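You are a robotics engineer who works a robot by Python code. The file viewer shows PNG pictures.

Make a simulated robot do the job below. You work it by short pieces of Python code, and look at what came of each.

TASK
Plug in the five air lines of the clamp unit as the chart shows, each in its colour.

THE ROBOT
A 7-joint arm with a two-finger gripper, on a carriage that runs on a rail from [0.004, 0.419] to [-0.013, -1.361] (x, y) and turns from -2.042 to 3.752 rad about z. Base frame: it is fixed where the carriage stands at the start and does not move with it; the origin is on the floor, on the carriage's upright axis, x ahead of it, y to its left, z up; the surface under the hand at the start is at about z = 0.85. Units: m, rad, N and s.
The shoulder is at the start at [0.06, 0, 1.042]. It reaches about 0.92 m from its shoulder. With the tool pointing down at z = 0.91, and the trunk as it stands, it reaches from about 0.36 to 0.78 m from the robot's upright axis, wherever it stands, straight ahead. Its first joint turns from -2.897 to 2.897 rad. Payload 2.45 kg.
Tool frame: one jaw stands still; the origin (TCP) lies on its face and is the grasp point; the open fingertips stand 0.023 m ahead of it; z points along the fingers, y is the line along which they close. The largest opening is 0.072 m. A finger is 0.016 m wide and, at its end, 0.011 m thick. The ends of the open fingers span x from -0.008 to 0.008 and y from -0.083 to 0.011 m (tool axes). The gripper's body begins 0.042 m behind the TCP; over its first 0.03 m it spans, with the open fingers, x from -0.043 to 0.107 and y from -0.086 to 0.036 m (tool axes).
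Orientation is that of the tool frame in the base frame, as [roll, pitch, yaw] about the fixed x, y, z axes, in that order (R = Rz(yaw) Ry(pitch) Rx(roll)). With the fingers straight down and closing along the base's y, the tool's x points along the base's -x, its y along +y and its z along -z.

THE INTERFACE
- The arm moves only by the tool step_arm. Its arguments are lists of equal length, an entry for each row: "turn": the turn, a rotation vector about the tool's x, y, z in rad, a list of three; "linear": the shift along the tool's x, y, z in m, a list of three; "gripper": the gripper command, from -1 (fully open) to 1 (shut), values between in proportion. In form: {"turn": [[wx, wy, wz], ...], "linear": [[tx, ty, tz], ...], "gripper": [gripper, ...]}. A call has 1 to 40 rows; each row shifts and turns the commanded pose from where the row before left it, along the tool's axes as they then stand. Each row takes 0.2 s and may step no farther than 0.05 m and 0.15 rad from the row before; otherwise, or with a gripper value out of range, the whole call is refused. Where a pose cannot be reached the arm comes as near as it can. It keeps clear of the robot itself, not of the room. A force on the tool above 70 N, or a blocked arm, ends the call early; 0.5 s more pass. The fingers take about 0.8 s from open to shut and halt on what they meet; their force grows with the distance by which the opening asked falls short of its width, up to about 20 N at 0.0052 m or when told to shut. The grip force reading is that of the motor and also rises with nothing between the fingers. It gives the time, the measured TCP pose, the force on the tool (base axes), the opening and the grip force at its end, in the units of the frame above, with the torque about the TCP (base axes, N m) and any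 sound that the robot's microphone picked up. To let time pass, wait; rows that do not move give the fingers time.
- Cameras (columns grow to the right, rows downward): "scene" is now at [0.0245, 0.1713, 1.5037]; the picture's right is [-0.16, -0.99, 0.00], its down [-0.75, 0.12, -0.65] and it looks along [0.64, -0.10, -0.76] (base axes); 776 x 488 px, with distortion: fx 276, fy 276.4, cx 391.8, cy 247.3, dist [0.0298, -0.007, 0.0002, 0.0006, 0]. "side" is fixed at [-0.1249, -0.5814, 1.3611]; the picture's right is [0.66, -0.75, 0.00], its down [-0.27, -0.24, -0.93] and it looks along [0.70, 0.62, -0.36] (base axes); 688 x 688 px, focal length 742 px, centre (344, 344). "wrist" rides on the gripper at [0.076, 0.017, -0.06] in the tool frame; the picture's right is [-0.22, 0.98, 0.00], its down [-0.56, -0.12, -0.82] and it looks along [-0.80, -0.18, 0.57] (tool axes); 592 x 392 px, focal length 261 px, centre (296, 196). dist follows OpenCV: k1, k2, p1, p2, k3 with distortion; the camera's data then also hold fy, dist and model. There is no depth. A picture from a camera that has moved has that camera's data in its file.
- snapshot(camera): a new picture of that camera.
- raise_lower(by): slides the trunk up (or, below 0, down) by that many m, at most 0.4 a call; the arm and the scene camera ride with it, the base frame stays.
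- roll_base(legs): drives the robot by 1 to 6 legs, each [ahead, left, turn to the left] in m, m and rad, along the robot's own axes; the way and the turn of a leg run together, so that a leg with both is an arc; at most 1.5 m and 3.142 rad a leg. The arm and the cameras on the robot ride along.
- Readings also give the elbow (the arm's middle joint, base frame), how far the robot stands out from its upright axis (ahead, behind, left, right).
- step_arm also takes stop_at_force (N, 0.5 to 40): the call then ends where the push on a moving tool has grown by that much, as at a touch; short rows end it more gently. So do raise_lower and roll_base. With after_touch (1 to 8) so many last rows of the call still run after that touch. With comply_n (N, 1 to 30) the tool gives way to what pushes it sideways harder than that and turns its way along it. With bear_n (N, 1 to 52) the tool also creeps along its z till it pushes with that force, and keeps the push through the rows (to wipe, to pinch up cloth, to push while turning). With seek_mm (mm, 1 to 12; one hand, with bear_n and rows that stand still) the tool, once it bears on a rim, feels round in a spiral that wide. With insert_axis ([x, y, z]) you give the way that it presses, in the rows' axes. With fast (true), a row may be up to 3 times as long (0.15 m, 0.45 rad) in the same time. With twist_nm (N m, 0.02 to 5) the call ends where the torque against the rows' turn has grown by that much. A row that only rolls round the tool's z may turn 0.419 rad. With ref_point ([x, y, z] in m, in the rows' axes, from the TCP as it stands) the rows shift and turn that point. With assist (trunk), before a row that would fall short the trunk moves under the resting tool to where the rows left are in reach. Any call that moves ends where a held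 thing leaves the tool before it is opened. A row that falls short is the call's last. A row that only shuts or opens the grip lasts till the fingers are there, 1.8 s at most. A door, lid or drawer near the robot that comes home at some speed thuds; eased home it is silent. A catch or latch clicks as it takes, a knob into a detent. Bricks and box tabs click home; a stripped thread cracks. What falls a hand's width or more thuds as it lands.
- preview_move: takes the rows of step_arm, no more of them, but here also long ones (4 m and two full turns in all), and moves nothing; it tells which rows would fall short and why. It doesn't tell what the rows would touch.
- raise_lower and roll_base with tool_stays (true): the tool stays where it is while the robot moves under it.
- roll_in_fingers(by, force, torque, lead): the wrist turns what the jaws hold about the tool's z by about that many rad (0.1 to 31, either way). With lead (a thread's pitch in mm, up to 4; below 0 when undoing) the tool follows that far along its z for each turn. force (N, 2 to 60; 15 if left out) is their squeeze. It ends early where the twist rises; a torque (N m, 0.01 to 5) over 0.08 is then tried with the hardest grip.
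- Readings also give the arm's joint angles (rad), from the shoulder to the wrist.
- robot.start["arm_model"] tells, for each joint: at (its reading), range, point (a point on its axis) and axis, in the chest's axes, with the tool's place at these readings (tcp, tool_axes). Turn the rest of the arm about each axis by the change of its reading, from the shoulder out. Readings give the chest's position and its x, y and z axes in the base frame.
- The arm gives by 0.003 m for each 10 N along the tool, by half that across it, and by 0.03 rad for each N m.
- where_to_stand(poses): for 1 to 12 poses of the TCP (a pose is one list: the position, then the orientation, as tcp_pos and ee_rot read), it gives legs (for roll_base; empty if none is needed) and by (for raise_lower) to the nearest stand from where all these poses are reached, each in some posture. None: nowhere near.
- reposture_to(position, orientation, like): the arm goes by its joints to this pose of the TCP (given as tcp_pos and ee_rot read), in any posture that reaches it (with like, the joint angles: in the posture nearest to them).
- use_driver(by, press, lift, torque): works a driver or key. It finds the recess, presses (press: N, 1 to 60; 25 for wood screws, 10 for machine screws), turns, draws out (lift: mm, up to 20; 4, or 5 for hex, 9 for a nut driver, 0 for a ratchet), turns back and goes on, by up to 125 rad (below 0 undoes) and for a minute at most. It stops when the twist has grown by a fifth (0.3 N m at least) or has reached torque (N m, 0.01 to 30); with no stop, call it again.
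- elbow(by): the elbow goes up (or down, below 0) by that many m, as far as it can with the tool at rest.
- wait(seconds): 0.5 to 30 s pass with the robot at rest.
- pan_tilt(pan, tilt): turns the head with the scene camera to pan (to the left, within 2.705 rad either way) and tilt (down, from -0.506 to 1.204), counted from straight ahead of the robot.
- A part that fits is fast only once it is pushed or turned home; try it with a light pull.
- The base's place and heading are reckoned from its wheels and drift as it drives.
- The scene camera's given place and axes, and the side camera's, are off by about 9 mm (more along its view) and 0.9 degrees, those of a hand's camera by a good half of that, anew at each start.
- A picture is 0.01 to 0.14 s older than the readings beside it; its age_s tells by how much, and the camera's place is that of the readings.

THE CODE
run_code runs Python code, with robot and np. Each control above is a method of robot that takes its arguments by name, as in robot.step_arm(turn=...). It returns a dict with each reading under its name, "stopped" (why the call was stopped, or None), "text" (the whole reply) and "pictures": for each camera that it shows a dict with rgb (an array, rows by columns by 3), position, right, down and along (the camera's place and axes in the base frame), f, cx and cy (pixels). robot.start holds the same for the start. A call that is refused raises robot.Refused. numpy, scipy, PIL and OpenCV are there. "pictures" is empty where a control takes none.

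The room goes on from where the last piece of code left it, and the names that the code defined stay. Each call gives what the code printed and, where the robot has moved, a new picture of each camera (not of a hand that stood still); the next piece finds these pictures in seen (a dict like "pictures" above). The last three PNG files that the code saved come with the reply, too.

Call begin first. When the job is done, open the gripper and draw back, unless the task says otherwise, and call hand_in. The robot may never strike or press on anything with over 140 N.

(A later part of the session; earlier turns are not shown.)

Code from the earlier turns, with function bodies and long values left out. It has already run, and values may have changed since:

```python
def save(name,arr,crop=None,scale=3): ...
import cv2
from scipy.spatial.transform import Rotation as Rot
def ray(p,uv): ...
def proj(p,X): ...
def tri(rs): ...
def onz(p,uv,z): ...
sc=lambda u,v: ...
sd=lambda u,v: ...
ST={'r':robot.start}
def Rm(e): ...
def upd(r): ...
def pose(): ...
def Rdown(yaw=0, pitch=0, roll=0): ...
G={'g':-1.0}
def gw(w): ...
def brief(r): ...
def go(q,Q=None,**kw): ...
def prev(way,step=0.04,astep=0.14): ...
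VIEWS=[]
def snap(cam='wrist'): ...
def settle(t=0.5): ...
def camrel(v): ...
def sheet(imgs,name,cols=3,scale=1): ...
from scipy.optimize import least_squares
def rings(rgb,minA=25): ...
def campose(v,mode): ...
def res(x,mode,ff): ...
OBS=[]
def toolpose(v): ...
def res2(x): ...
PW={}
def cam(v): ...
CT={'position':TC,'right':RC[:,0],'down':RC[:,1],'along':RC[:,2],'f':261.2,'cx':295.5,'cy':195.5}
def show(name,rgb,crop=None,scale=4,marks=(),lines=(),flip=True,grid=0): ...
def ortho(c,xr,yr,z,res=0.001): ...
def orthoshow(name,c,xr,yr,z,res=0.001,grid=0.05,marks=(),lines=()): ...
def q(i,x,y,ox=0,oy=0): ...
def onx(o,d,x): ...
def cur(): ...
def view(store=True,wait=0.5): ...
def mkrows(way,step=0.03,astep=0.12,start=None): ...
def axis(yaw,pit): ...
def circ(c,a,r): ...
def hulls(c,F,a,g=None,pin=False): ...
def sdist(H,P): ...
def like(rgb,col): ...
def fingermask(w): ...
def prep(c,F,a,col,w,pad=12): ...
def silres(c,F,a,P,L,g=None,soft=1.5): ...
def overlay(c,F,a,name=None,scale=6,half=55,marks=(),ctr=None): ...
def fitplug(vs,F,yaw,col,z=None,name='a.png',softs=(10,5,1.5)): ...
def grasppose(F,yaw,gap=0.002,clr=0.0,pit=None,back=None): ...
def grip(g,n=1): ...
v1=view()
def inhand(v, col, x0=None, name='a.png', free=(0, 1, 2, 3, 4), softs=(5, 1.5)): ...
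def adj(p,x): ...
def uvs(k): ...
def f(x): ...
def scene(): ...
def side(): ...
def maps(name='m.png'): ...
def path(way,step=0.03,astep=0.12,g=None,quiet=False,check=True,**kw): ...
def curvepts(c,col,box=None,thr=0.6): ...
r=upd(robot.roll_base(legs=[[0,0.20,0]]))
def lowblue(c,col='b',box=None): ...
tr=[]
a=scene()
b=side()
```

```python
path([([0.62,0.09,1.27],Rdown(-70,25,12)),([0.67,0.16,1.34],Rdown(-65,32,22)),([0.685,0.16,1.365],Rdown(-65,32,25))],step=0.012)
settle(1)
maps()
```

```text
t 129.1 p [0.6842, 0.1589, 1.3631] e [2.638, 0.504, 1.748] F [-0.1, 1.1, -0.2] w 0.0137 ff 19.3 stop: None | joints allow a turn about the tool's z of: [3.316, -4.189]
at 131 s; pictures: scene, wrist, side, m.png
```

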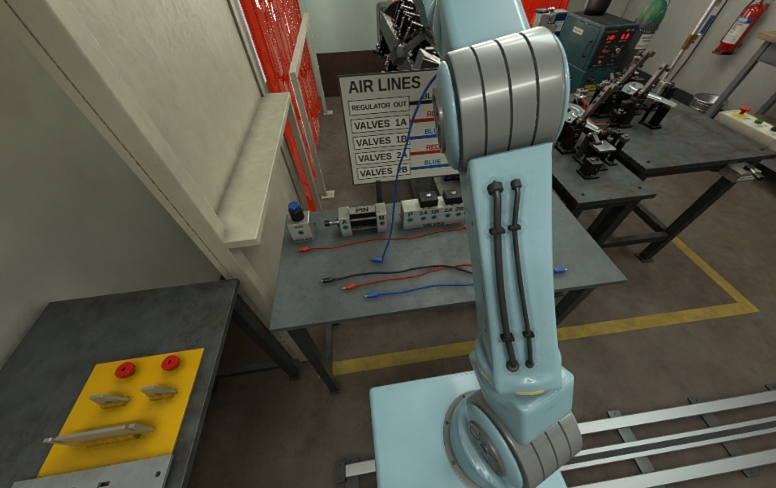

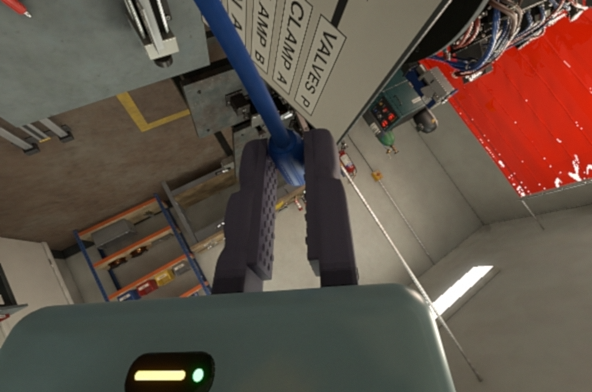

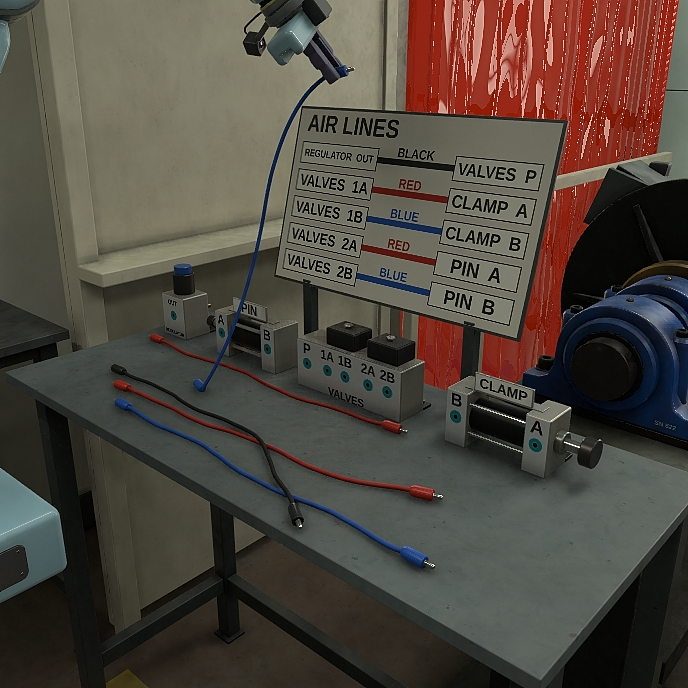

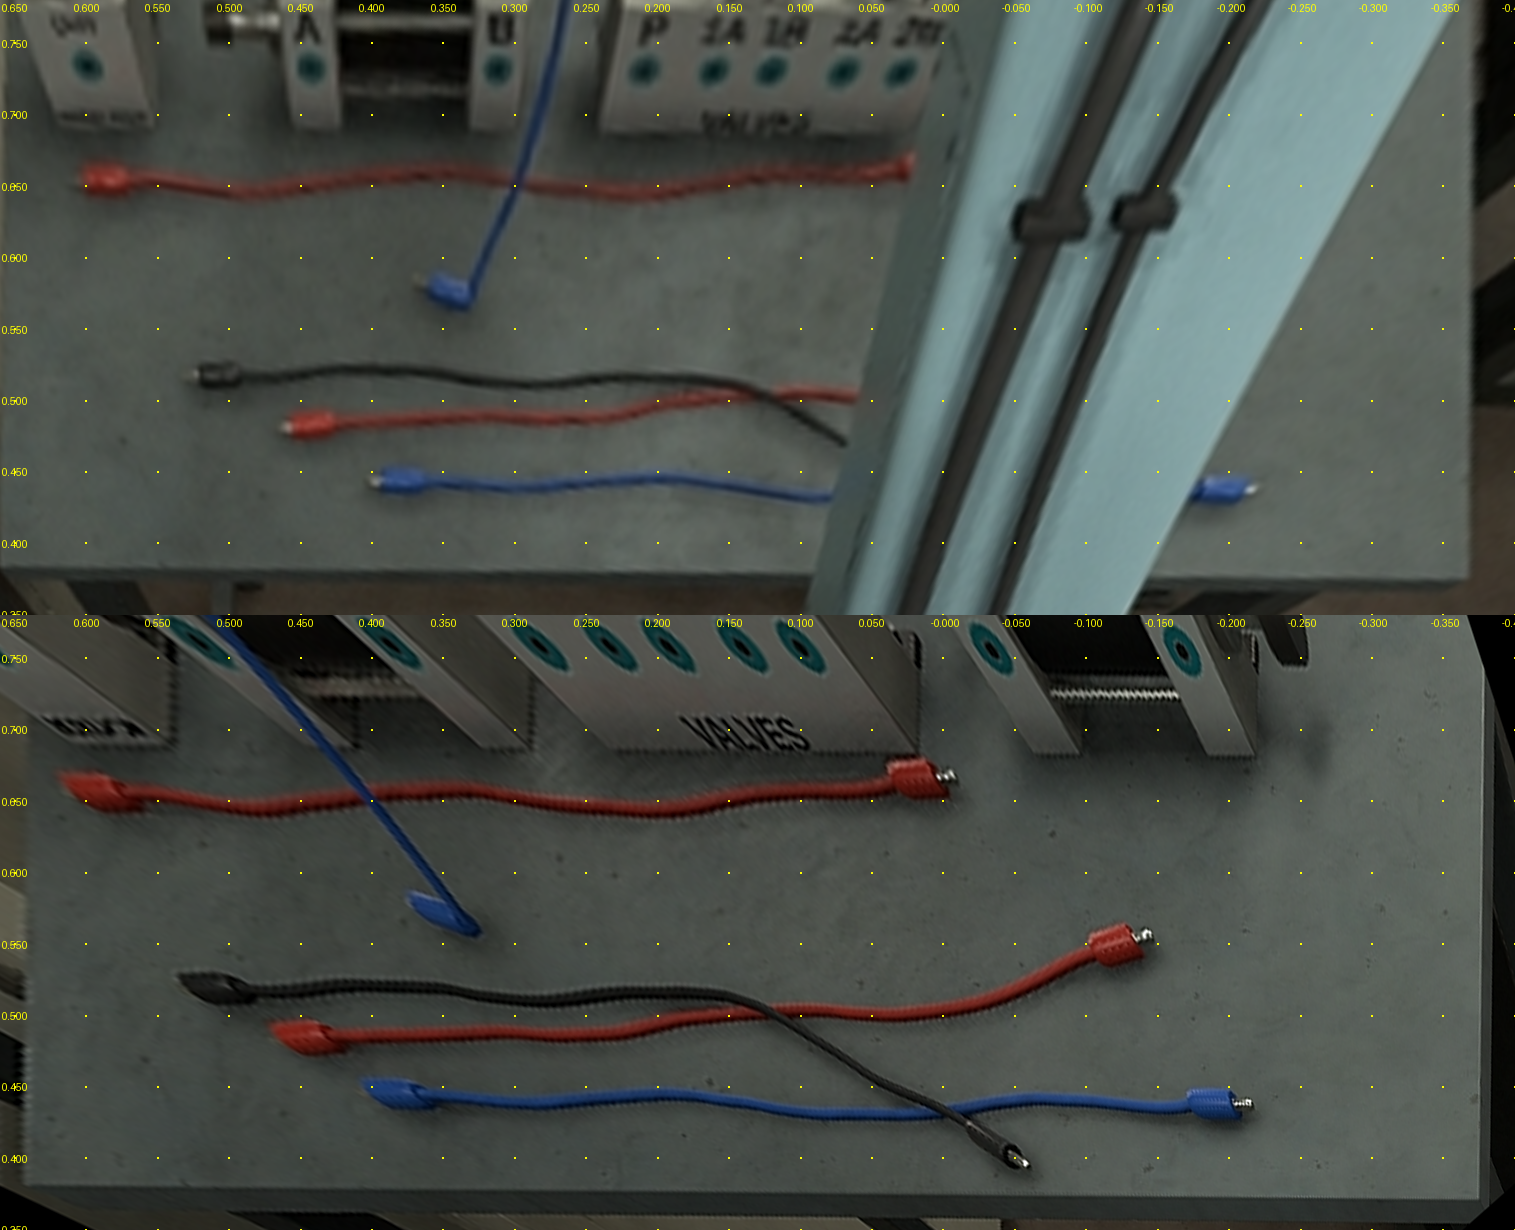

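```python
YAW0=-0.73
NRM=axis(np.radians(YAW0),0)
path([([0.63,0.03,1.2],Rdown(-60,20,8)),([0.62,-0.07,1.03],Rdown(-35,16,0)),([0.62,-0.10,0.96],Rdown(YAW0,16,0))],step=0.015)
r=upd(robot.raise_lower(by=-0.055,tool_stays=True));brief(r)
def ringobs(v,tol=0.014):
    c=cam(v);out=[]
    for (x,y,A) in rings(v['pic']['rgb']):
        o,d=ray(c,(x,y));k=min(PW,key=lambda k:np.linalg.norm(np.cross(PW[k]+OFF-o,d)))
        if np.linalg.norm(np.cross(PW[k]+OFF-o,d))<tol: out.append((k,x,y,A))
    return out
OFF=np.zeros(3)
def ringmodel(c,X,r):
    H=proj(c,circ(X,NRM,r));x,y=H[:,0],H[:,1];x1,y1=np.roll(x,-1),np.roll(y,-1);cr=x*y1-x1*y;A=cr.sum()/2
    return ((x+x1)*cr).sum()/(6*A),((y+y1)*cr).sum()/(6*A),abs(A)*1.0065
rr=[]
for i,k,u,vv,A in OBS:
    if k!='PINA': rr.append(0.009*np.sqrt(A/ringmodel(cam(VIEWS[i]),PW[k],0.009)[2]))
print('ring radius',np.mean(rr),np.std(rr));RR_=float(np.median(rr))
VS=[]
for qq in ([0.635,-0.115,0.925],[0.635,-0.06,0.915],[0.635,-0.03,0.925]):
    go(qq,Rdown(YAW0,16),quiet=True);v=view();VS.append(v)
    c=cam(v)
    for k,x,y,A in ringobs(v):
        o,d=ray(c,(x,y));m=ringmodel(c,PW[k],RR_);dist=np.linalg.norm(PW[k]-o)*np.sqrt(m[2]/A)
        print(k,'by z',onz(c,(x,y),PW[k][2])-PW[k],'by size',o+d*dist-PW[k])
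sheet([v['pic']['rgb'][::-1,::-1] for v in VS],'a.png',2,1.4)
```

```text
t 138.8 p [0.6195, -0.0978, 0.9599] e [3.136, 0.278, 3.128] F [0.2, -0.6, -0.2] w 0.0137 ff 20.2 stop: None | joints allow a turn about the tool's z of: [4.887, -2.967]
t 140.1 p [0.6194, -0.0976, 0.9598] e [3.136, 0.278, 3.127] F [-0.1, -0.9, -0.7] w 0.0137 ff 19.6 stop: None | 
ring radius 0.009346467353842265 8.824725465673782e-05
CLB by z [0.001  0.0007 0.    ] by size [0.001  0.0007 0.    ]
CLA by z [0.0008 0.0011 0.    ] by size [ 0.0026 -0.0002 -0.0009]
2B by z [0.0001 0.0013 0.    ] by size [-0.0011  0.0006  0.0005]
CLA by z [-0.0014  0.0036  0.    ] by size [ 0.0023 -0.0003 -0.0014]
2A by z [0.0014 0.0013 0.    ] by size [-0.0002  0.0001  0.0008]
2B by z [0.0013 0.001  0.    ] by size [0.001  0.0008 0.0001]
CLA by z [0.0002 0.0007 0.    ] by size [ 0.0006  0.0002 -0.0002]
at 145 s; pictures: scene, wrist, side, a.png
```

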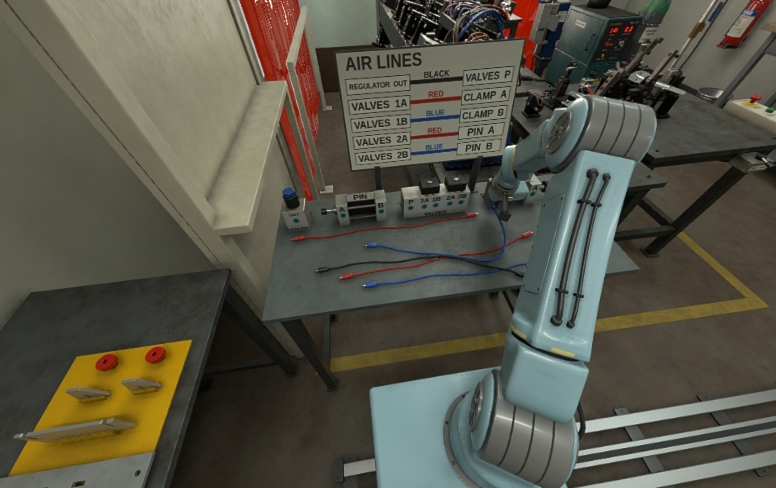

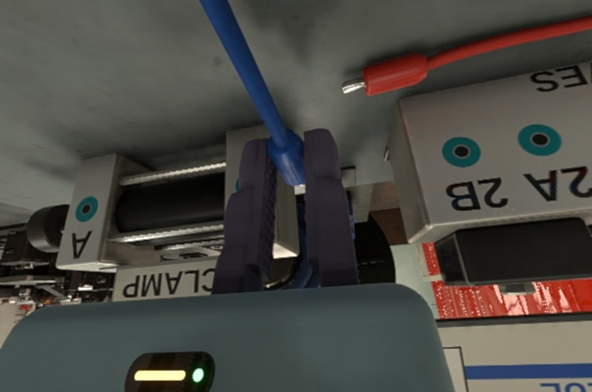

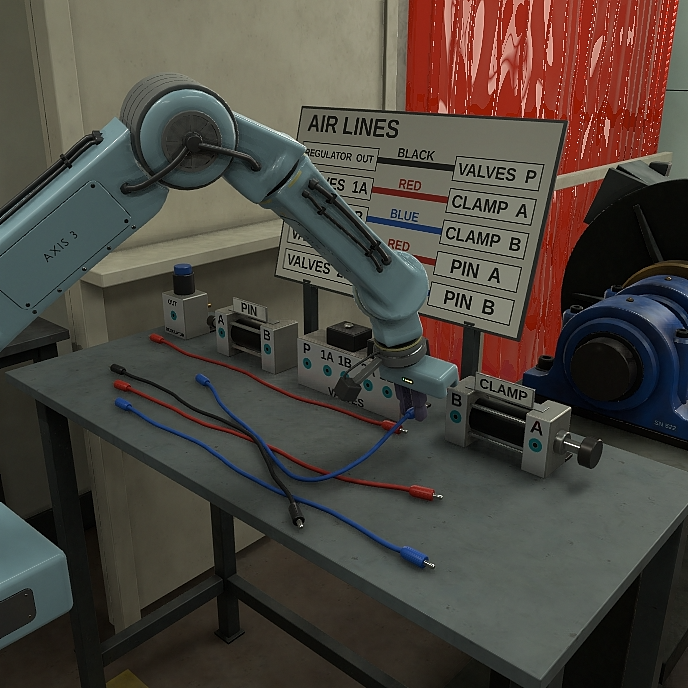

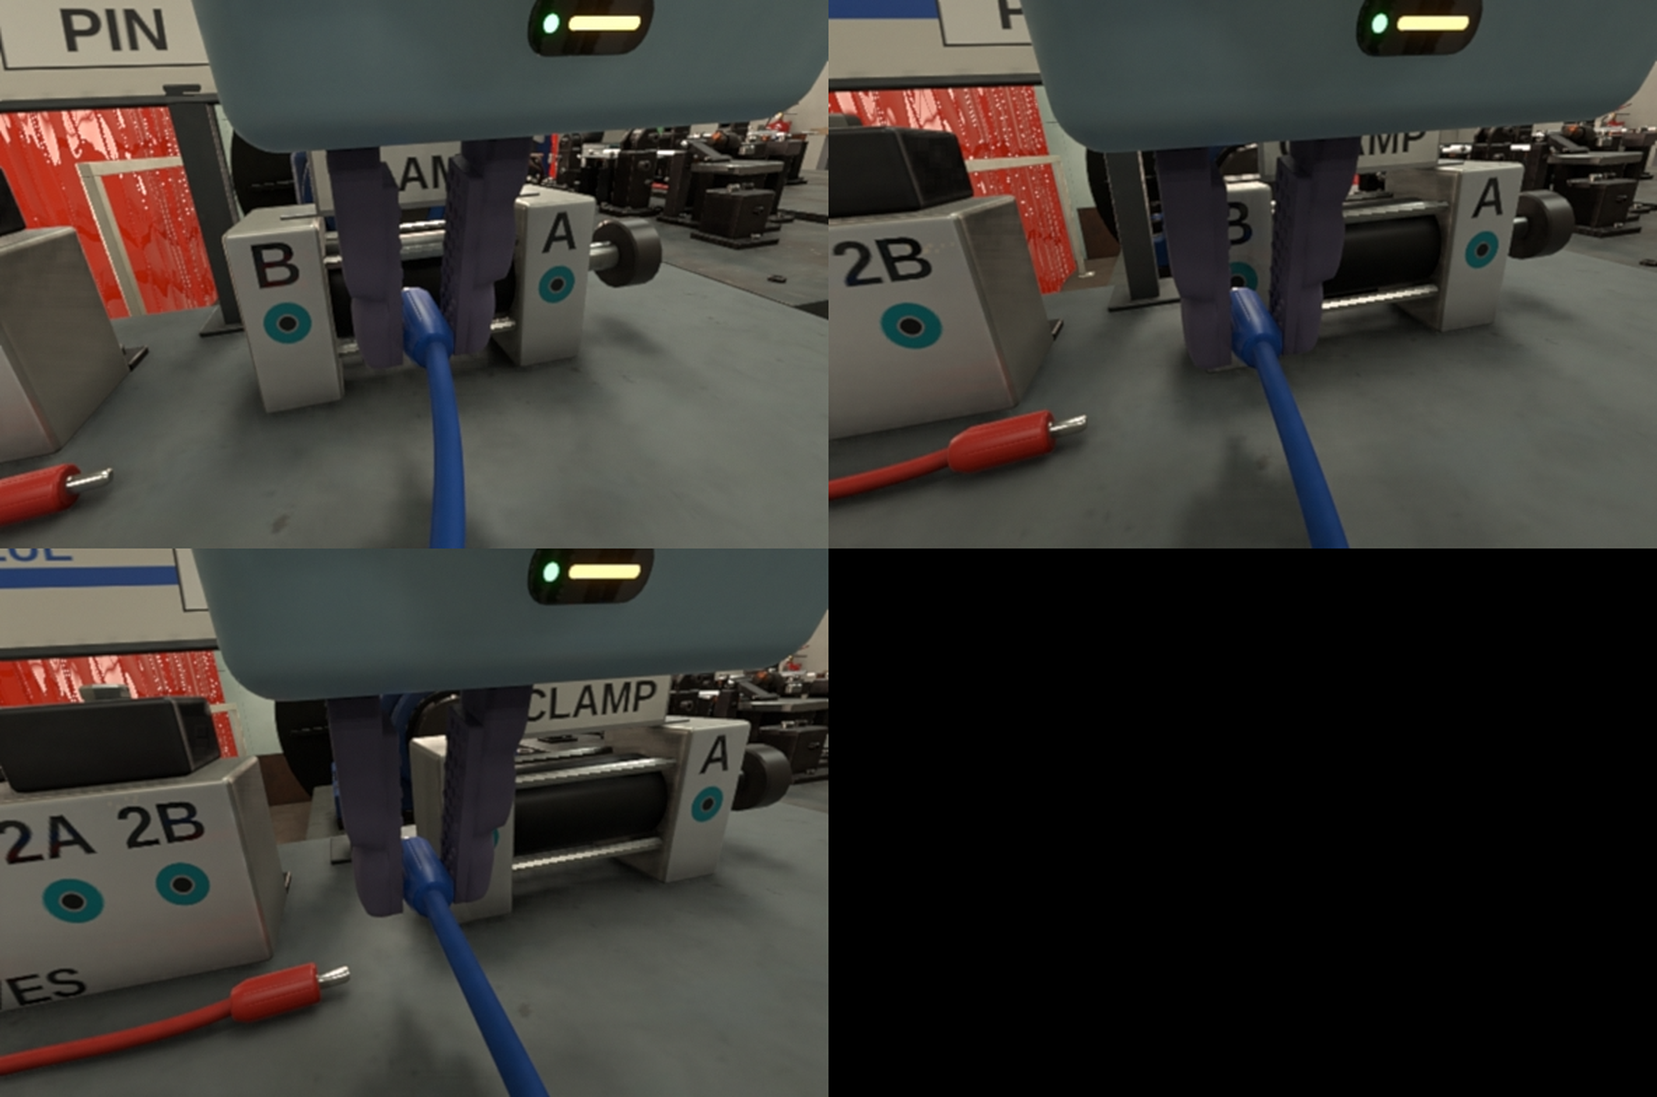

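```python
OFF=np.array([0.0008,0.0008,0])
def like(rgb,col):
    a=rgb.astype(float);r,g,b=a[...,0],a[...,1],a[...,2]
    if col=='b': return np.clip(((b-r)/(b+20)-0.13)/0.2,0,1)*np.clip((b-g-4)/8,0,1)
    if col=='r': return np.clip(((r-(b+g)/2)/(r+25)-0.13)/0.28,0,1)
FIXM=np.zeros((392,592),np.uint8);cv2.fillPoly(FIXM,[np.array([(302,131),(320,126),(331,128),(338,142),(342,162),(342,178),(346,186),(360,290),(317,290),(304,255),(302,180)],np.int32)],1);FIXM=FIXM>0
def unh(x):
    return np.array(x[:3]),np.array([-np.cos(x[3])*np.cos(x[4]),np.sin(x[4]),np.sin(x[3])*np.cos(x[4])])
def inhand(v,col,x0,name='a.png',prior=(0.001,0.0002,0.001,0.05,0.01)):
    c=dict(CT,rgb=v['pic']['rgb']);x0=np.array(x0,float);x=x0.copy()
    Y,X=np.mgrid[100:200,245:320];P=np.stack([X.ravel(),Y.ravel()],1).astype(float)
    L=like(c['rgb'],col)[100:200,245:320].ravel();fm=FIXM[100:200,245:320].ravel()
    for soft in (4,1.5):
        Hs=hulls(c,*unh(x));db=sdist(Hs[0],P);dh=sdist(Hs[1],P)
        k=(db<soft*2+2)&~fm&~((dh<7)&(db>-5))
        f=lambda z:np.concatenate([np.clip(0.5-sdist(hulls(c,*unh(z))[0],P[k])/soft,0,1)-L[k],(z-x0)/np.array(prior)])
        so=least_squares(f,x,x_scale=[1e-3]*3+[.03]*2,max_nfev=30);x=so.x
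    print('in hand F',x[:3],'pitch %.1f yaw %.1f cost %.1f'%(np.degrees(x[3]),np.degrees(x[4]),so.cost))
    if name: overlay(c,*unh(x),name,scale=7,ctr=(285,145))
    return x
xh=np.array([-0.0173,-0.0068,0.0242,np.radians(16),0])
for v in [v1]+VS: inhand(v,'b',xh)
def plugpose(xh,Fw,yaw=None):
    # tool pose that puts the held plug's front centre at Fw, level, along yaw
    R=Rdown(YAW0 if yaw is None else yaw,np.degrees(xh[3]));return np.array(Fw)-R@xh[:3],R
def portview(v,port,xh,name='b.png'):
    c=cam(v);p,R=toolpose(v);F,a=unh(xh);X=PW[port]+OFF
    tip=p+R@(F+a*0.012);print('tip - port',tip-X,'axis',R@a)
    ring=proj(c,circ(X,NRM,RR_));hole=proj(c,circ(X,NRM,0.003));Hs=hulls(c,p+R@F,R@a,pin=True)
    show(name,c['rgb'],(240,110,340,230),7,lines=[list(H)+[H[0]] for H in (Hs[0],ring,hole)])
p,R=plugpose(xh,PW['CLB']+OFF-NRM*0.022)
path([(p+[-0.01,0,0.008],R),(p,R)],step=0.01);v=view();portview(v,'CLB',xh)
```

```text
in hand F [-0.017  -0.0067  0.024 ] pitch 16.0 yaw 0.1 cost 54.3
in hand F [-0.0159 -0.007   0.0239] pitch 15.9 yaw -0.0 cost 85.3
in hand F [-0.017  -0.0069  0.0241] pitch 16.0 yaw 0.0 cost 64.3
in hand F [-0.0167 -0.0069  0.0239] pitch 16.0 yaw 0.0 cost 15.8
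t 146.3 p [0.6436, -0.0666, 0.9132] e [-3.14, 0.284, 3.128] F [-1.0, -0.3, -0.1] w 0.0137 ff 20.3 stop: None | joints allow a turn about the tool's z of: [4.712, -2.967]
tip - port [-0.0112  0.0005 -0.001 ] axis [ 0.9999 -0.0132  0.0052]
at 147 s; pictures: scene, wrist, side, a.png, b.png
```

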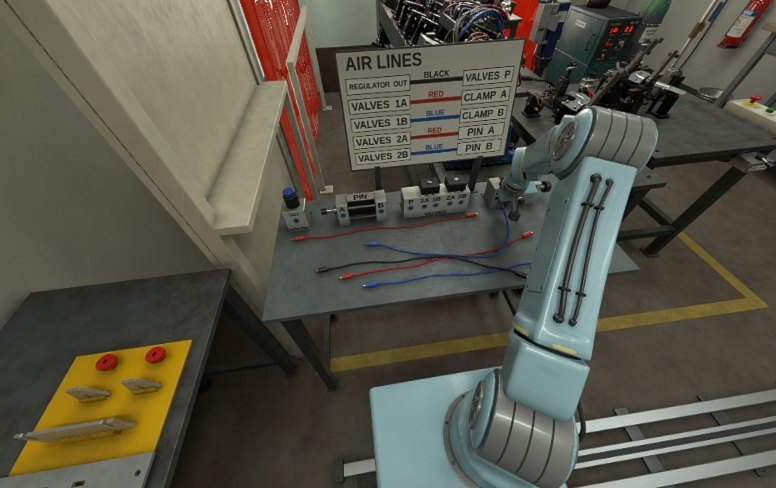

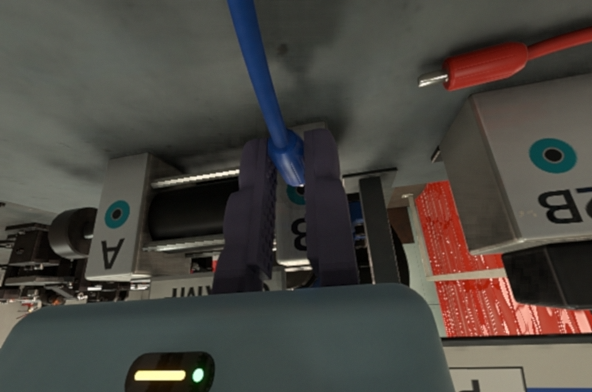

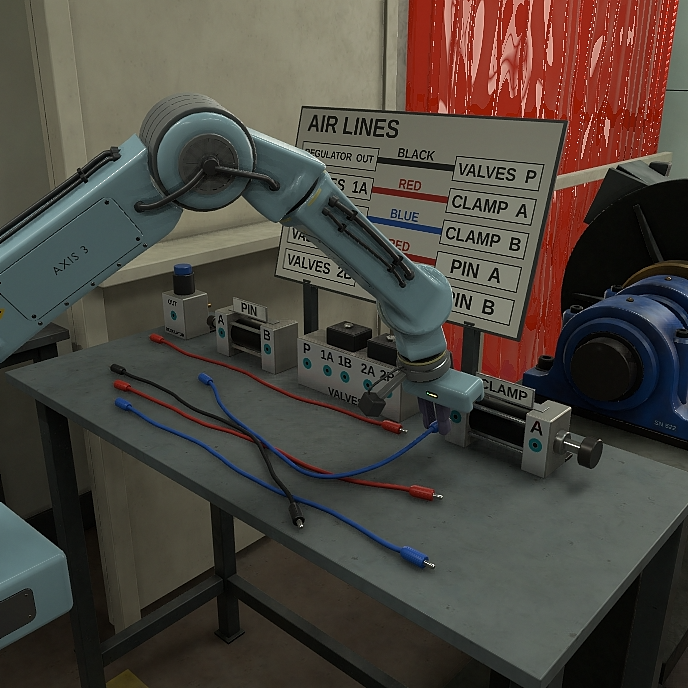

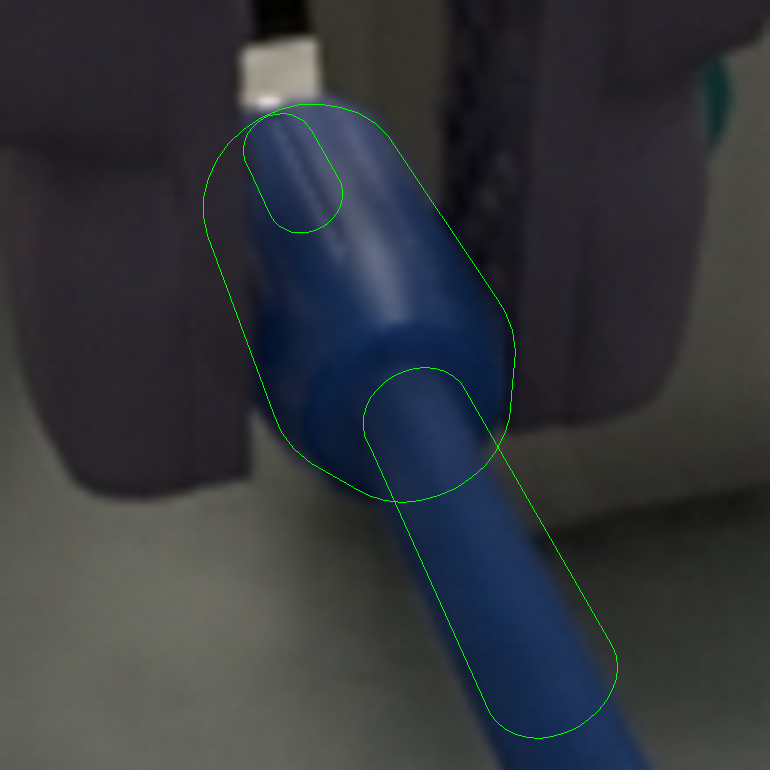

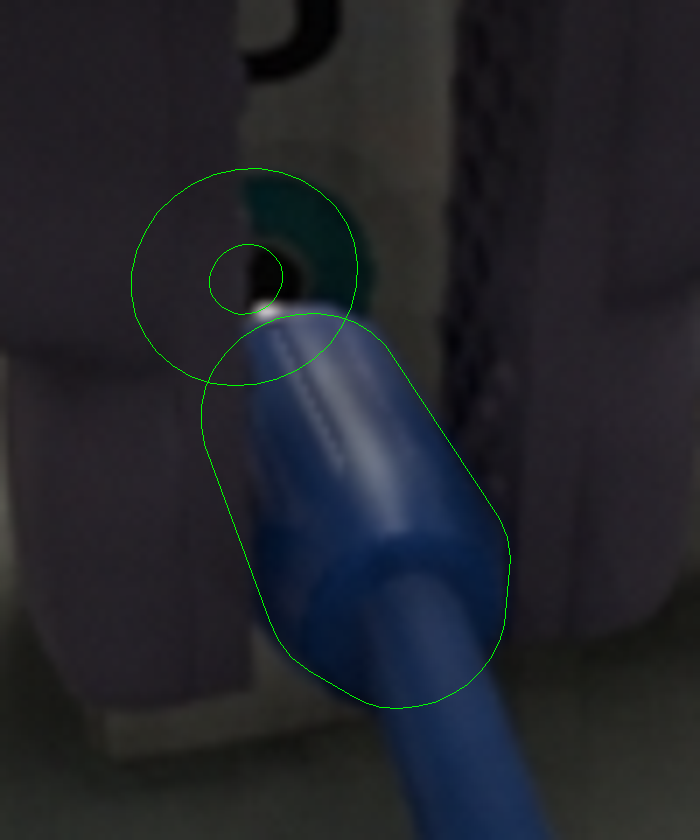

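```python
def teal(rgb):
    a=rgb.astype(float);return np.clip(((np.minimum(a[...,1],a[...,2])-a[...,0])/(a.max(2)+8)-0.08)/0.5,0,1)*(np.abs(a[...,1]-a[...,2])<0.22*a.max(2)+3)
def refine(v,port,xh=None,verbose=True):
    # correct the hand's pose by the rings in the picture (whole ones, and the part of the aimed one that shows)
    p0,R0_=toolpose(v);obs=ringobs(v);rgb=v['pic']['rgb']
    def cc(x):
        R=Rot.from_rotvec(x[3:6]).as_matrix()@R0_;return cam(dict(v,fix=(p0+x[:3],R))),p0+x[:3],R
    X=PW[port]+OFF;x=np.zeros(6)
    Y,Xp=np.mgrid[0:392,0:592];P=np.stack([Xp.ravel(),Y.ravel()],1).astype(float);T=teal(rgb).ravel()
    u=proj(cam(v),X)[0];k0=(np.abs(P-u).max(1)<40)&~cv2.dilate(FIXM.astype(np.uint8),np.ones((3,3))).astype(bool).ravel()
    P=P[k0];T=T[k0]
    if xh is not None:
        k=sdist(hulls(CT,*unh(xh))[0],P)>4;P=P[k];T=T[k]
    hull=lambda c,r:cv2.convexHull(proj(c,circ(X,NRM,r)).astype(np.float32))[:,0].astype(float)
    for soft in (6,2):
        c=cc(x)[0];k=sdist(hull(c,RR_),P)<soft+2;Pk=P[k];Tk=T[k]
        def f(x):
            c=cc(x)[0];out=[]
            for kk,uu,vv,A in obs:
                m=ringmodel(c,PW[kk]+OFF,RR_);s_=0.3 if kk==port else 1.5
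                out+=[(m[0]-uu)/s_,(m[1]-vv)/s_]
            mod=np.clip(0.5-sdist(hull(c,RR_),Pk)/soft,0,1)*np.clip(0.5+sdist(hull(c,0.0041),Pk)/soft,0,1)
            return np.concatenate([out,(mod-Tk)/0.5,x[:3]/np.array([0.0007,0.0012,0.0008]),x[3:]/0.0015])
        x=least_squares(f,x,x_scale=1e-3,max_nfev=20).x
    c,p,R=cc(x)
    if verbose: print('pose correction',x,'rings',[o[0] for o in obs])
    return p,R
def portview(v,port,xh,name='b.png'):
    p,R=refine(v,port,xh);c=cam(dict(v,fix=(p,R)));F,a=unh(xh);X=PW[port]+OFF
    tip=p+R@(F+a*0.012);e=tip-X;lat=e-NRM*(e@NRM);print('tip - port: along %.4f'%(e@NRM),'lateral',lat[1:],'axis',R@a)
    ring=proj(c,circ(X,NRM,RR_));hole=proj(c,circ(X,NRM,0.003));Hs=hulls(c,p+R@F,R@a,pin=True)
    if name: show(name,c['rgb'],(240,110,340,230),6,lines=[list(H)+[H[0]] for H in (Hs[0],ring,hole)])
    return e@NRM,lat
def shift(d,step=0.005,**kw):
    p,R=cur();return go(p+np.array(d),R,step=step,check=False,**kw)
xh=np.array([-0.0170,-0.0067,0.0240,np.radians(16),0])
al,lat=portview(v,'CLB',xh,'a.png')
shift(-lat+NRM*(-0.005-al));v=view();al,lat=portview(v,'CLB',xh)
```

```text
pose correction [ 0.      0.0011  0.0007 -0.0001  0.0004 -0.    ] rings ['2B', 'CLA']
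tip - port: along -0.0116 lateral [ 0.0015 -0.0002] axis [ 0.9999 -0.0132  0.0048]
t 147.5 p [0.6507, -0.068, 0.9115] e [3.141, 0.283, 3.128] F [0.6, -1.2, -0.2] w 0.0137 ff 19.9 stop: None | joints allow a turn about the tool's z of: [4.712, -2.967]
pose correction [ 0.0001 -0.0001  0.0001  0.0002 -0.     -0.0001] rings ['CLA']
tip - port: along -0.0039 lateral [-0.0008 -0.0006] axis [ 0.9999 -0.0135  0.0053]
at 148 s; pictures: scene, wrist, side, a.png, b.png
```

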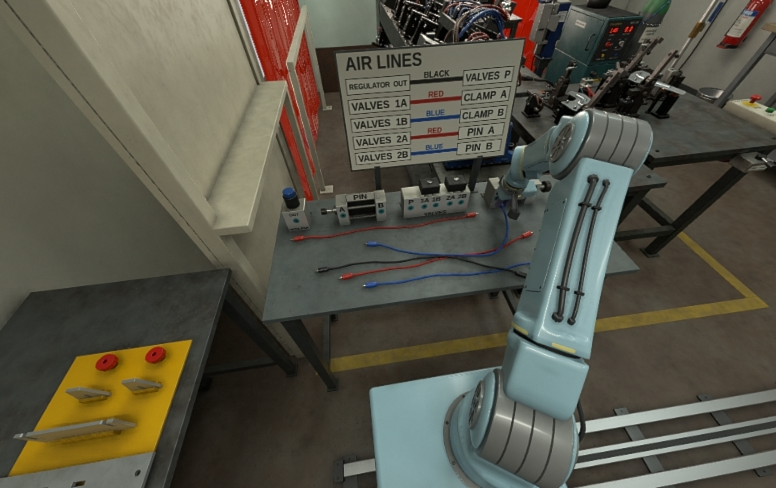

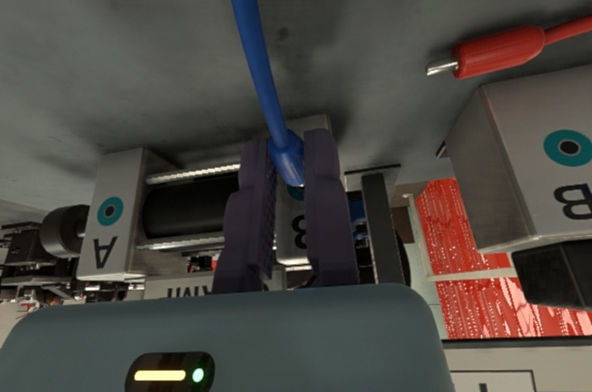

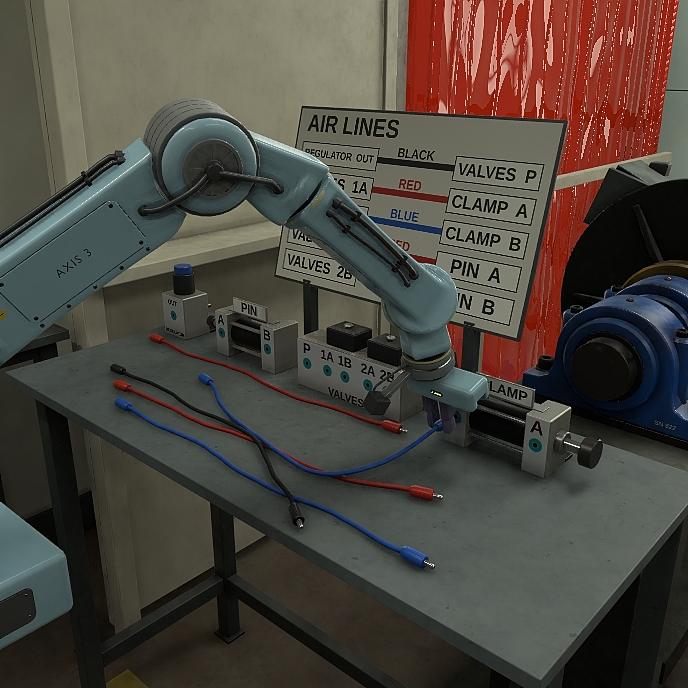

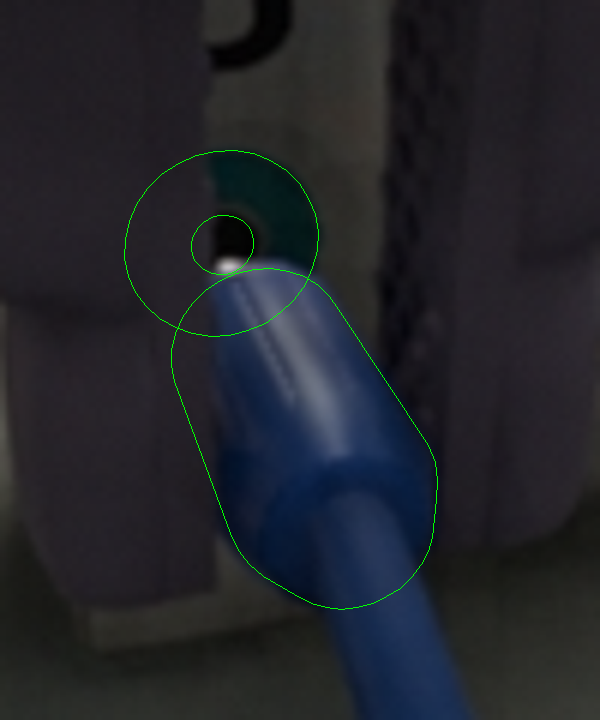

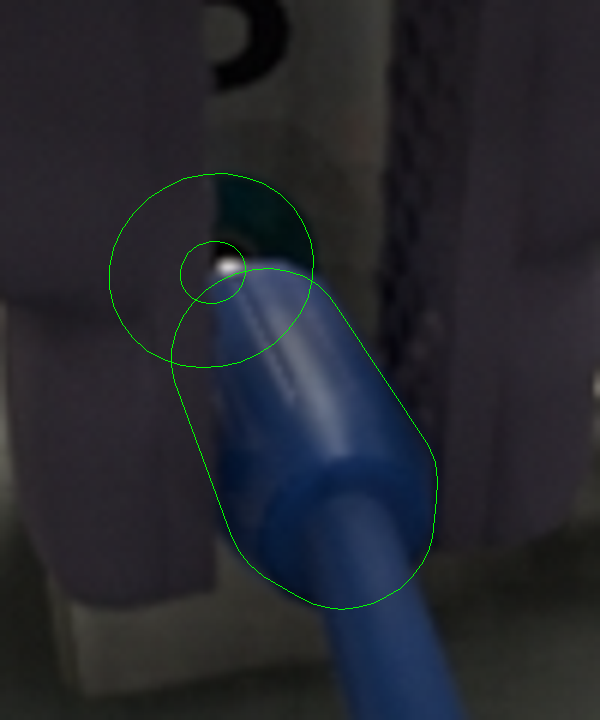

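```python
def depth(port,xh,v=None):
    p,R=cur() if v is None else toolpose(v);F,a=unh(xh);e=p+R@F-(PW[port]+OFF)
    return np.array([e@NRM,*(e-NRM*(e@NRM))[1:]])
shift(-lat*0.7)
r=shift(NRM*0.017,step=0.001,stop_at_force=5);print(r['text'][-400:])
v=view();brief(ST['r']);print('front - port',depth('CLB',xh));al,lat=portview(v,'CLB',xh)
```

```text
t 148.6 p [0.6504, -0.0671, 0.9119] e [-3.139, 0.286, 3.129] F [0.6, -0.3, -0.2] w 0.0137 ff 19.7 stop: None | joints allow a turn about the tool's z of: [4.712, -2.967]
t 151.5 p [0.66, -0.0674, 0.9126] e [-3.141, 0.281, 3.124] F [3.7, -1.3, -1.4] w 0.0137 ff 19.5 stop: stopped in row 12: the force on the tool changed by as much as was asked; the commanded pose now lies on the row's line, as far along as the tool got | joints allow a turn about the tool's z of: [4.712, -2.967] ; stopped in row 12: the force on the tool changed by as much as was asked; the commanded pose now lies on the row's line, as far along as the tool got
[-0.524, 0.066]
robot x, y, heading: [-0.0006, 0.1939, 0.0]
stands out: [0.687, 0.228, 0.434, 1.768]
chest position: [0.002, 0.1948, 1.0404]
chest axes: [[1.0, 0.0, -0.0002], [0.0, 1.0, 0.0001], [0.0002, -0.0001, 1.0]]
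head pan, tilt: [-0.155, 0.869]
stopped in row 12: the force on the tool changed by as much as was asked; the commanded pose now lies on the row's line, as far along as the tool got
t 152.0 p [0.6599, -0.0677, 0.9125] e [-3.139, 0.281, 3.134] F [1.6, -1.5, -1.2] w 0.0137 ff 19.5 stop: None | mean force: [2.48, -1.32, -0.94]
front - port [-0.0073 -0.0013 -0.0008]
pose correction [ 0.0004  0.0008  0.0006 -0.     -0.      0.0001] rings ['CLA']
tip - port: along 0.0051 lateral [-0.0005 -0.0002] axis [ 1.     -0.0091  0.0023]
at 152 s; pictures: scene, wrist, side, b.png
```

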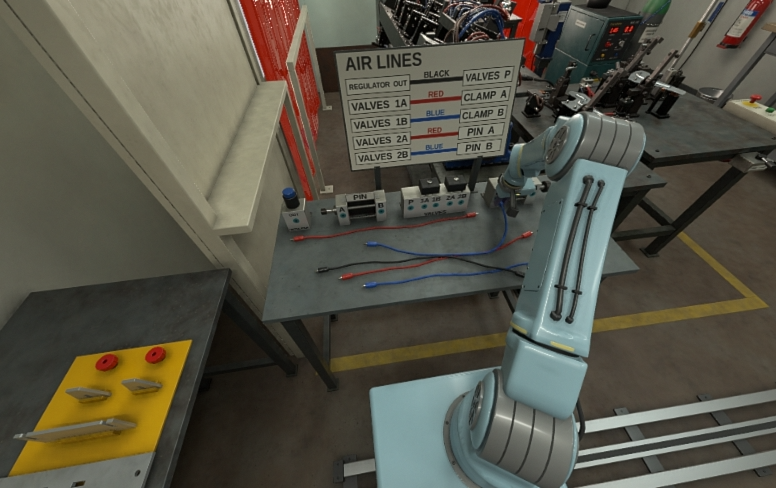

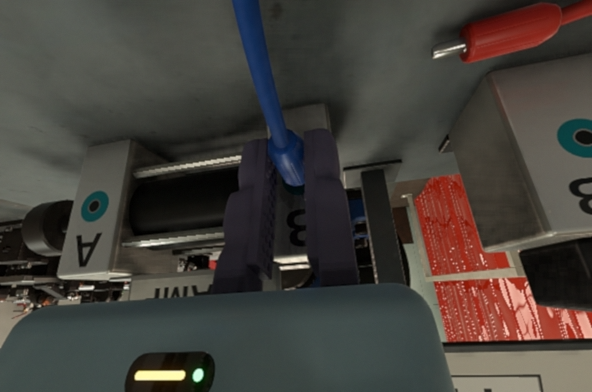

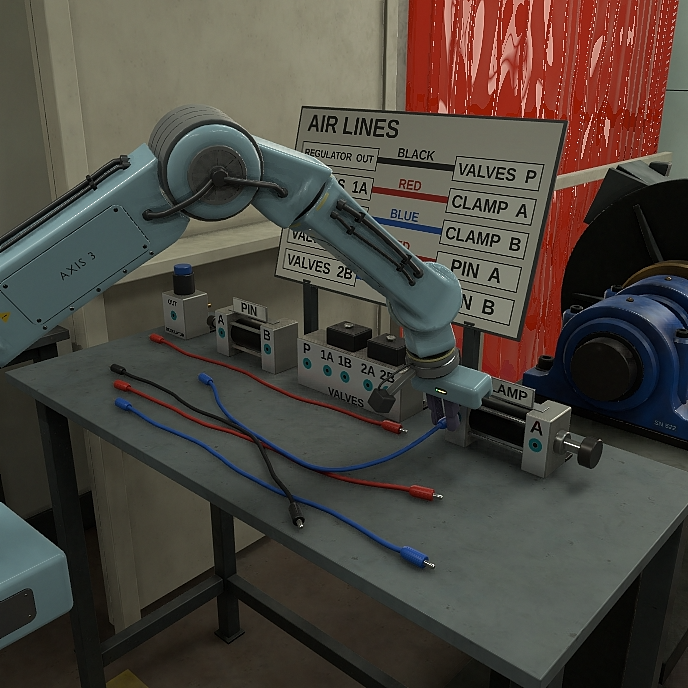

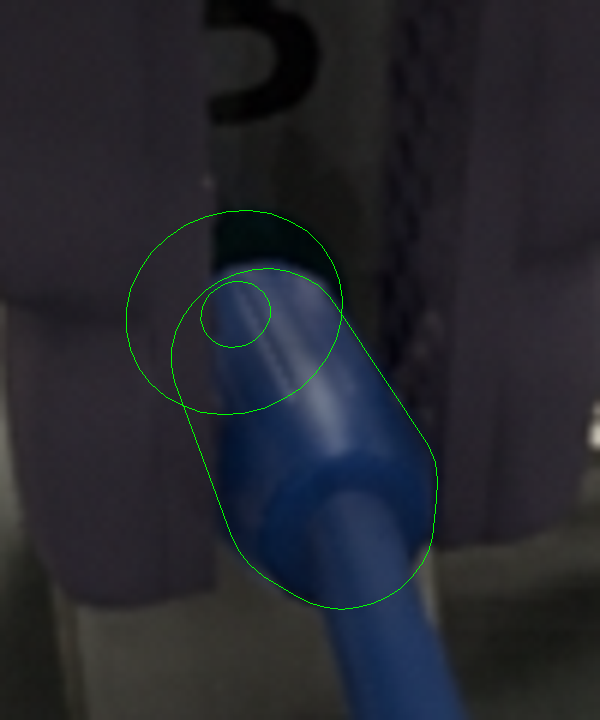

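```python
def nudge(d,hold=3):
    p,R=cur();L=[[float(x) for x in R.T@np.array(d)]]+[[0,0,0]]*hold
    r=upd(robot.step_arm(turn=[[0,0,0]]*len(L),linear=L,gripper=[G['g']]*len(L)))
    return r
STD={'stopped','text','t','tcp_pos','ee_rot','wrist_force','ft_torque','width','finger_force','joint angles','elbow',"joints allow a turn about the tool's z of",'trunk travel left (down, up)','robot x, y, heading','stands out','chest position','chest axes','head pan, tilt','pictures','mean force'}
def extra(r): return {k:v for k,v in r.items() if k not in STD}
for i in range(12):
    r=nudge(NRM*0.001);F=np.array(r.get('mean force',r['wrist_force']))
    print(i,depth('CLB',xh)*1000,F,r['ft_torque'],r['width'],extra(r),[l for l in r['text'].split('\n') if 'sound' in l or 'click' in l])
    if F[0]<-15 or r['stopped']: break
v=view();al,lat=portview(v,'CLB',xh);inhand(v,'b',xh)
```

```text
0 [-6.979  -0.6615 -0.6972] [-0.54 -0.36 -0.05] [0.01, -0.04, -0.05] 0.0137 {} []
1 [-6.893  -0.7853 -0.7072] [-2.88  0.68  0.24] [-0.01, 0.01, -0.01] 0.0137 {} []
2 [-6.893  -0.7853 -0.7072] [-2.81  0.61  0.1 ] [0.02, 0.05, -0.04] 0.0137 {} []
3 [-5.0325 -0.2071 -1.4301] [-4.83  0.36 -0.38] [-0.02, 0.09, -0.03] 0.0137 {} []
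4 [-5.0705 -0.8603 -0.8053] [-7.26  0.69 -0.13] [0.01, 0.09, -0.05] 0.0137 {} []
5 [-4.6693 -0.9552 -0.7053] [-8.8   0.76 -0.11] [-0.02, 0.16, -0.04] 0.0137 {} []
6 [-4.1971  0.099  -0.5411] [-10.48   1.44   0.25] [0.04, 0.18, -0.01] 0.0137 {} []
7 [-4.5383 -0.1277 -0.6867] [-12.03   1.53   0.55] [0.0, 0.19, -0.04] 0.0137 {} []
8 [-4.2261 -0.1423 -0.6651] [-13.35   2.01   0.28] [0.03, 0.2, -0.02] 0.0137 {} []
9 [-0.9783 -0.607  -1.3118] [-10.09   1.78   0.31] [0.01, 0.13, -0.01] 0.0137 {'heard': 'snap'} []
10 [ 0.3292 -1.1903 -0.5118] [-10.43   2.34   0.62] [0.01, 0.16, -0.03] 0.0137 {} []
11 [ 0.2827 -1.1836 -0.5715] [-14.48   2.56   0.87] [0.05, 0.2, -0.06] 0.0137 {} []
pose correction [ 0.0002  0.0007  0.0007 -0.0001 -0.     -0.0003] rings ['CLA']
tip - port: along 0.0124 lateral [-0.0004 -0.0001] axis [ 0.9999 -0.0122 -0.0076]
in hand F [-0.0165 -0.0066  0.0227] pitch 16.0 yaw -0.0 cost 16.9
at 163 s; pictures: scene, wrist, side, b.png, a.png
```

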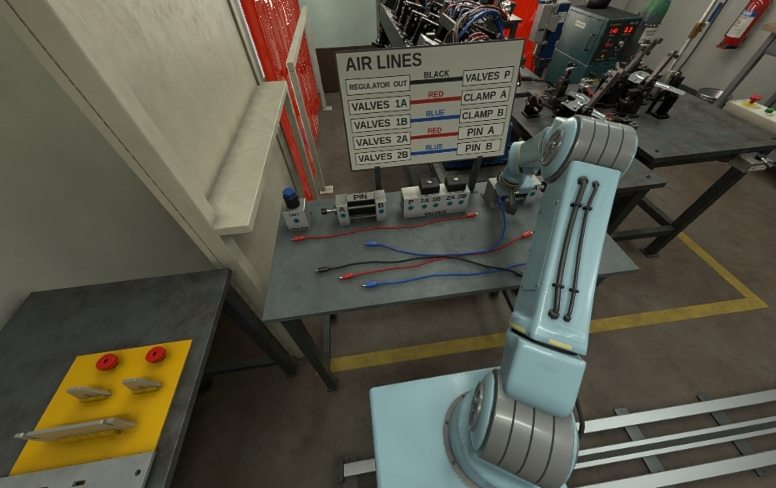

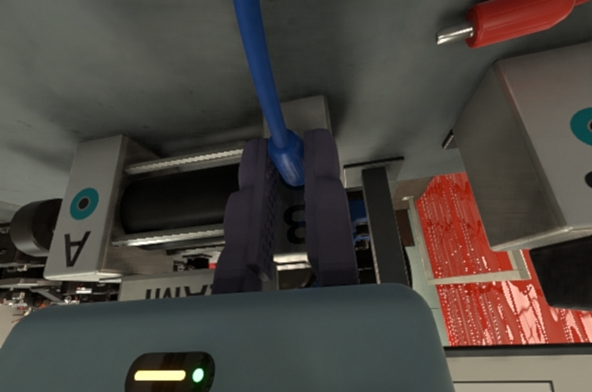

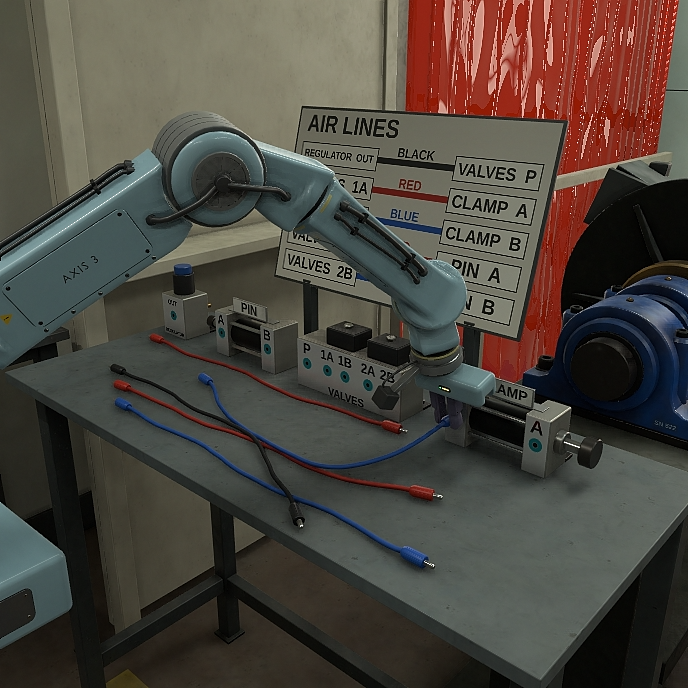

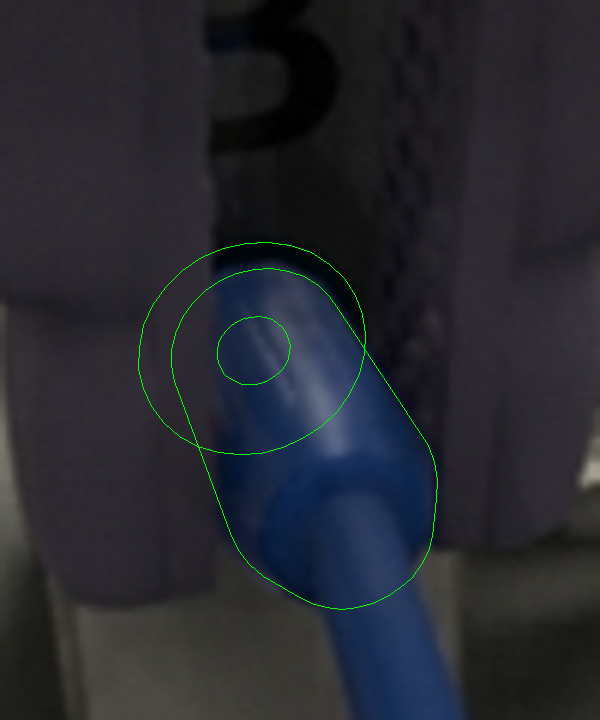

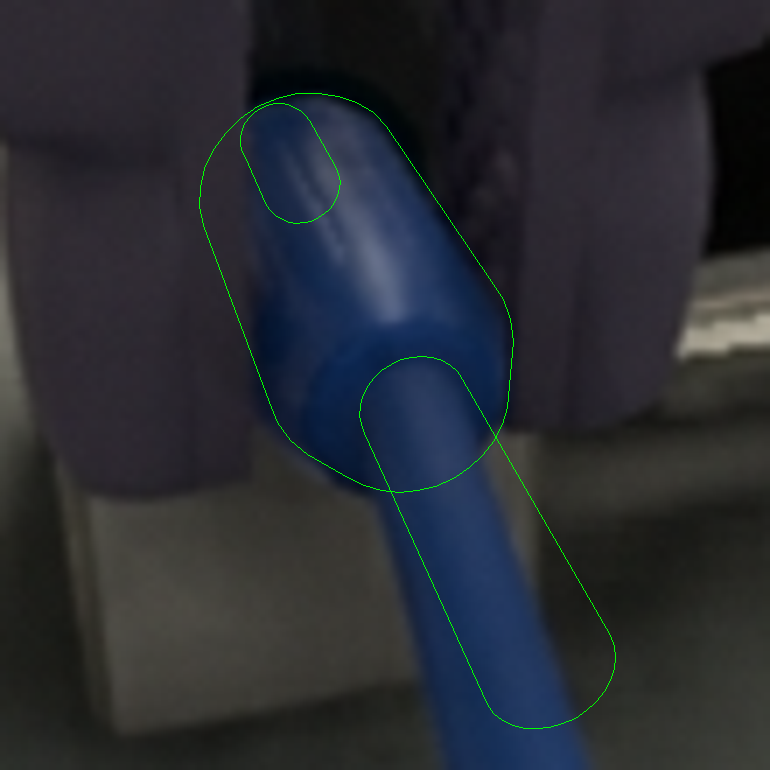

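```python
def rep(tag,r,port,xh):
    F=np.array(r.get('mean force',r['wrist_force']));print(tag,np.round(depth(port,xh)*1000,1),F,r['width'],extra(r),r['stopped'] or '');return F
r=nudge(NRM*0.001);F=rep('push',r,'CLB',xh)
for i in range(12):
    r=nudge(-NRM*(0.002 if F[0]<-6 else 0.001));F=rep('back',r,'CLB',xh)
    if F[0]>4: break
```

```text
push [ 0.4 -1.3 -0.6] [-17.22   2.92   0.98] 0.0137 {} 
back [ 0.4 -1.1 -0.6] [-8.8   1.17 -0.16] 0.0137 {} 
back [ 0.4 -1.2 -0.6] [-5.64  2.14 -1.15] 0.0137 {} 
back [ 0.3 -1.2 -0.6] [-3.07  0.97  0.27] 0.0137 {} 
back [ 0.4 -1.2 -0.7] [-0.1   0.56 -0.35] 0.0137 {} 
back [ 0.3 -1.2 -0.7] [ 2.55 -0.3  -0.68] 0.0137 {} 
back [ 0.4 -1.2 -0.6] [ 5.9  -1.38 -0.51] 0.0137 {}
at 170 s; pictures: scene, wrist, side
```

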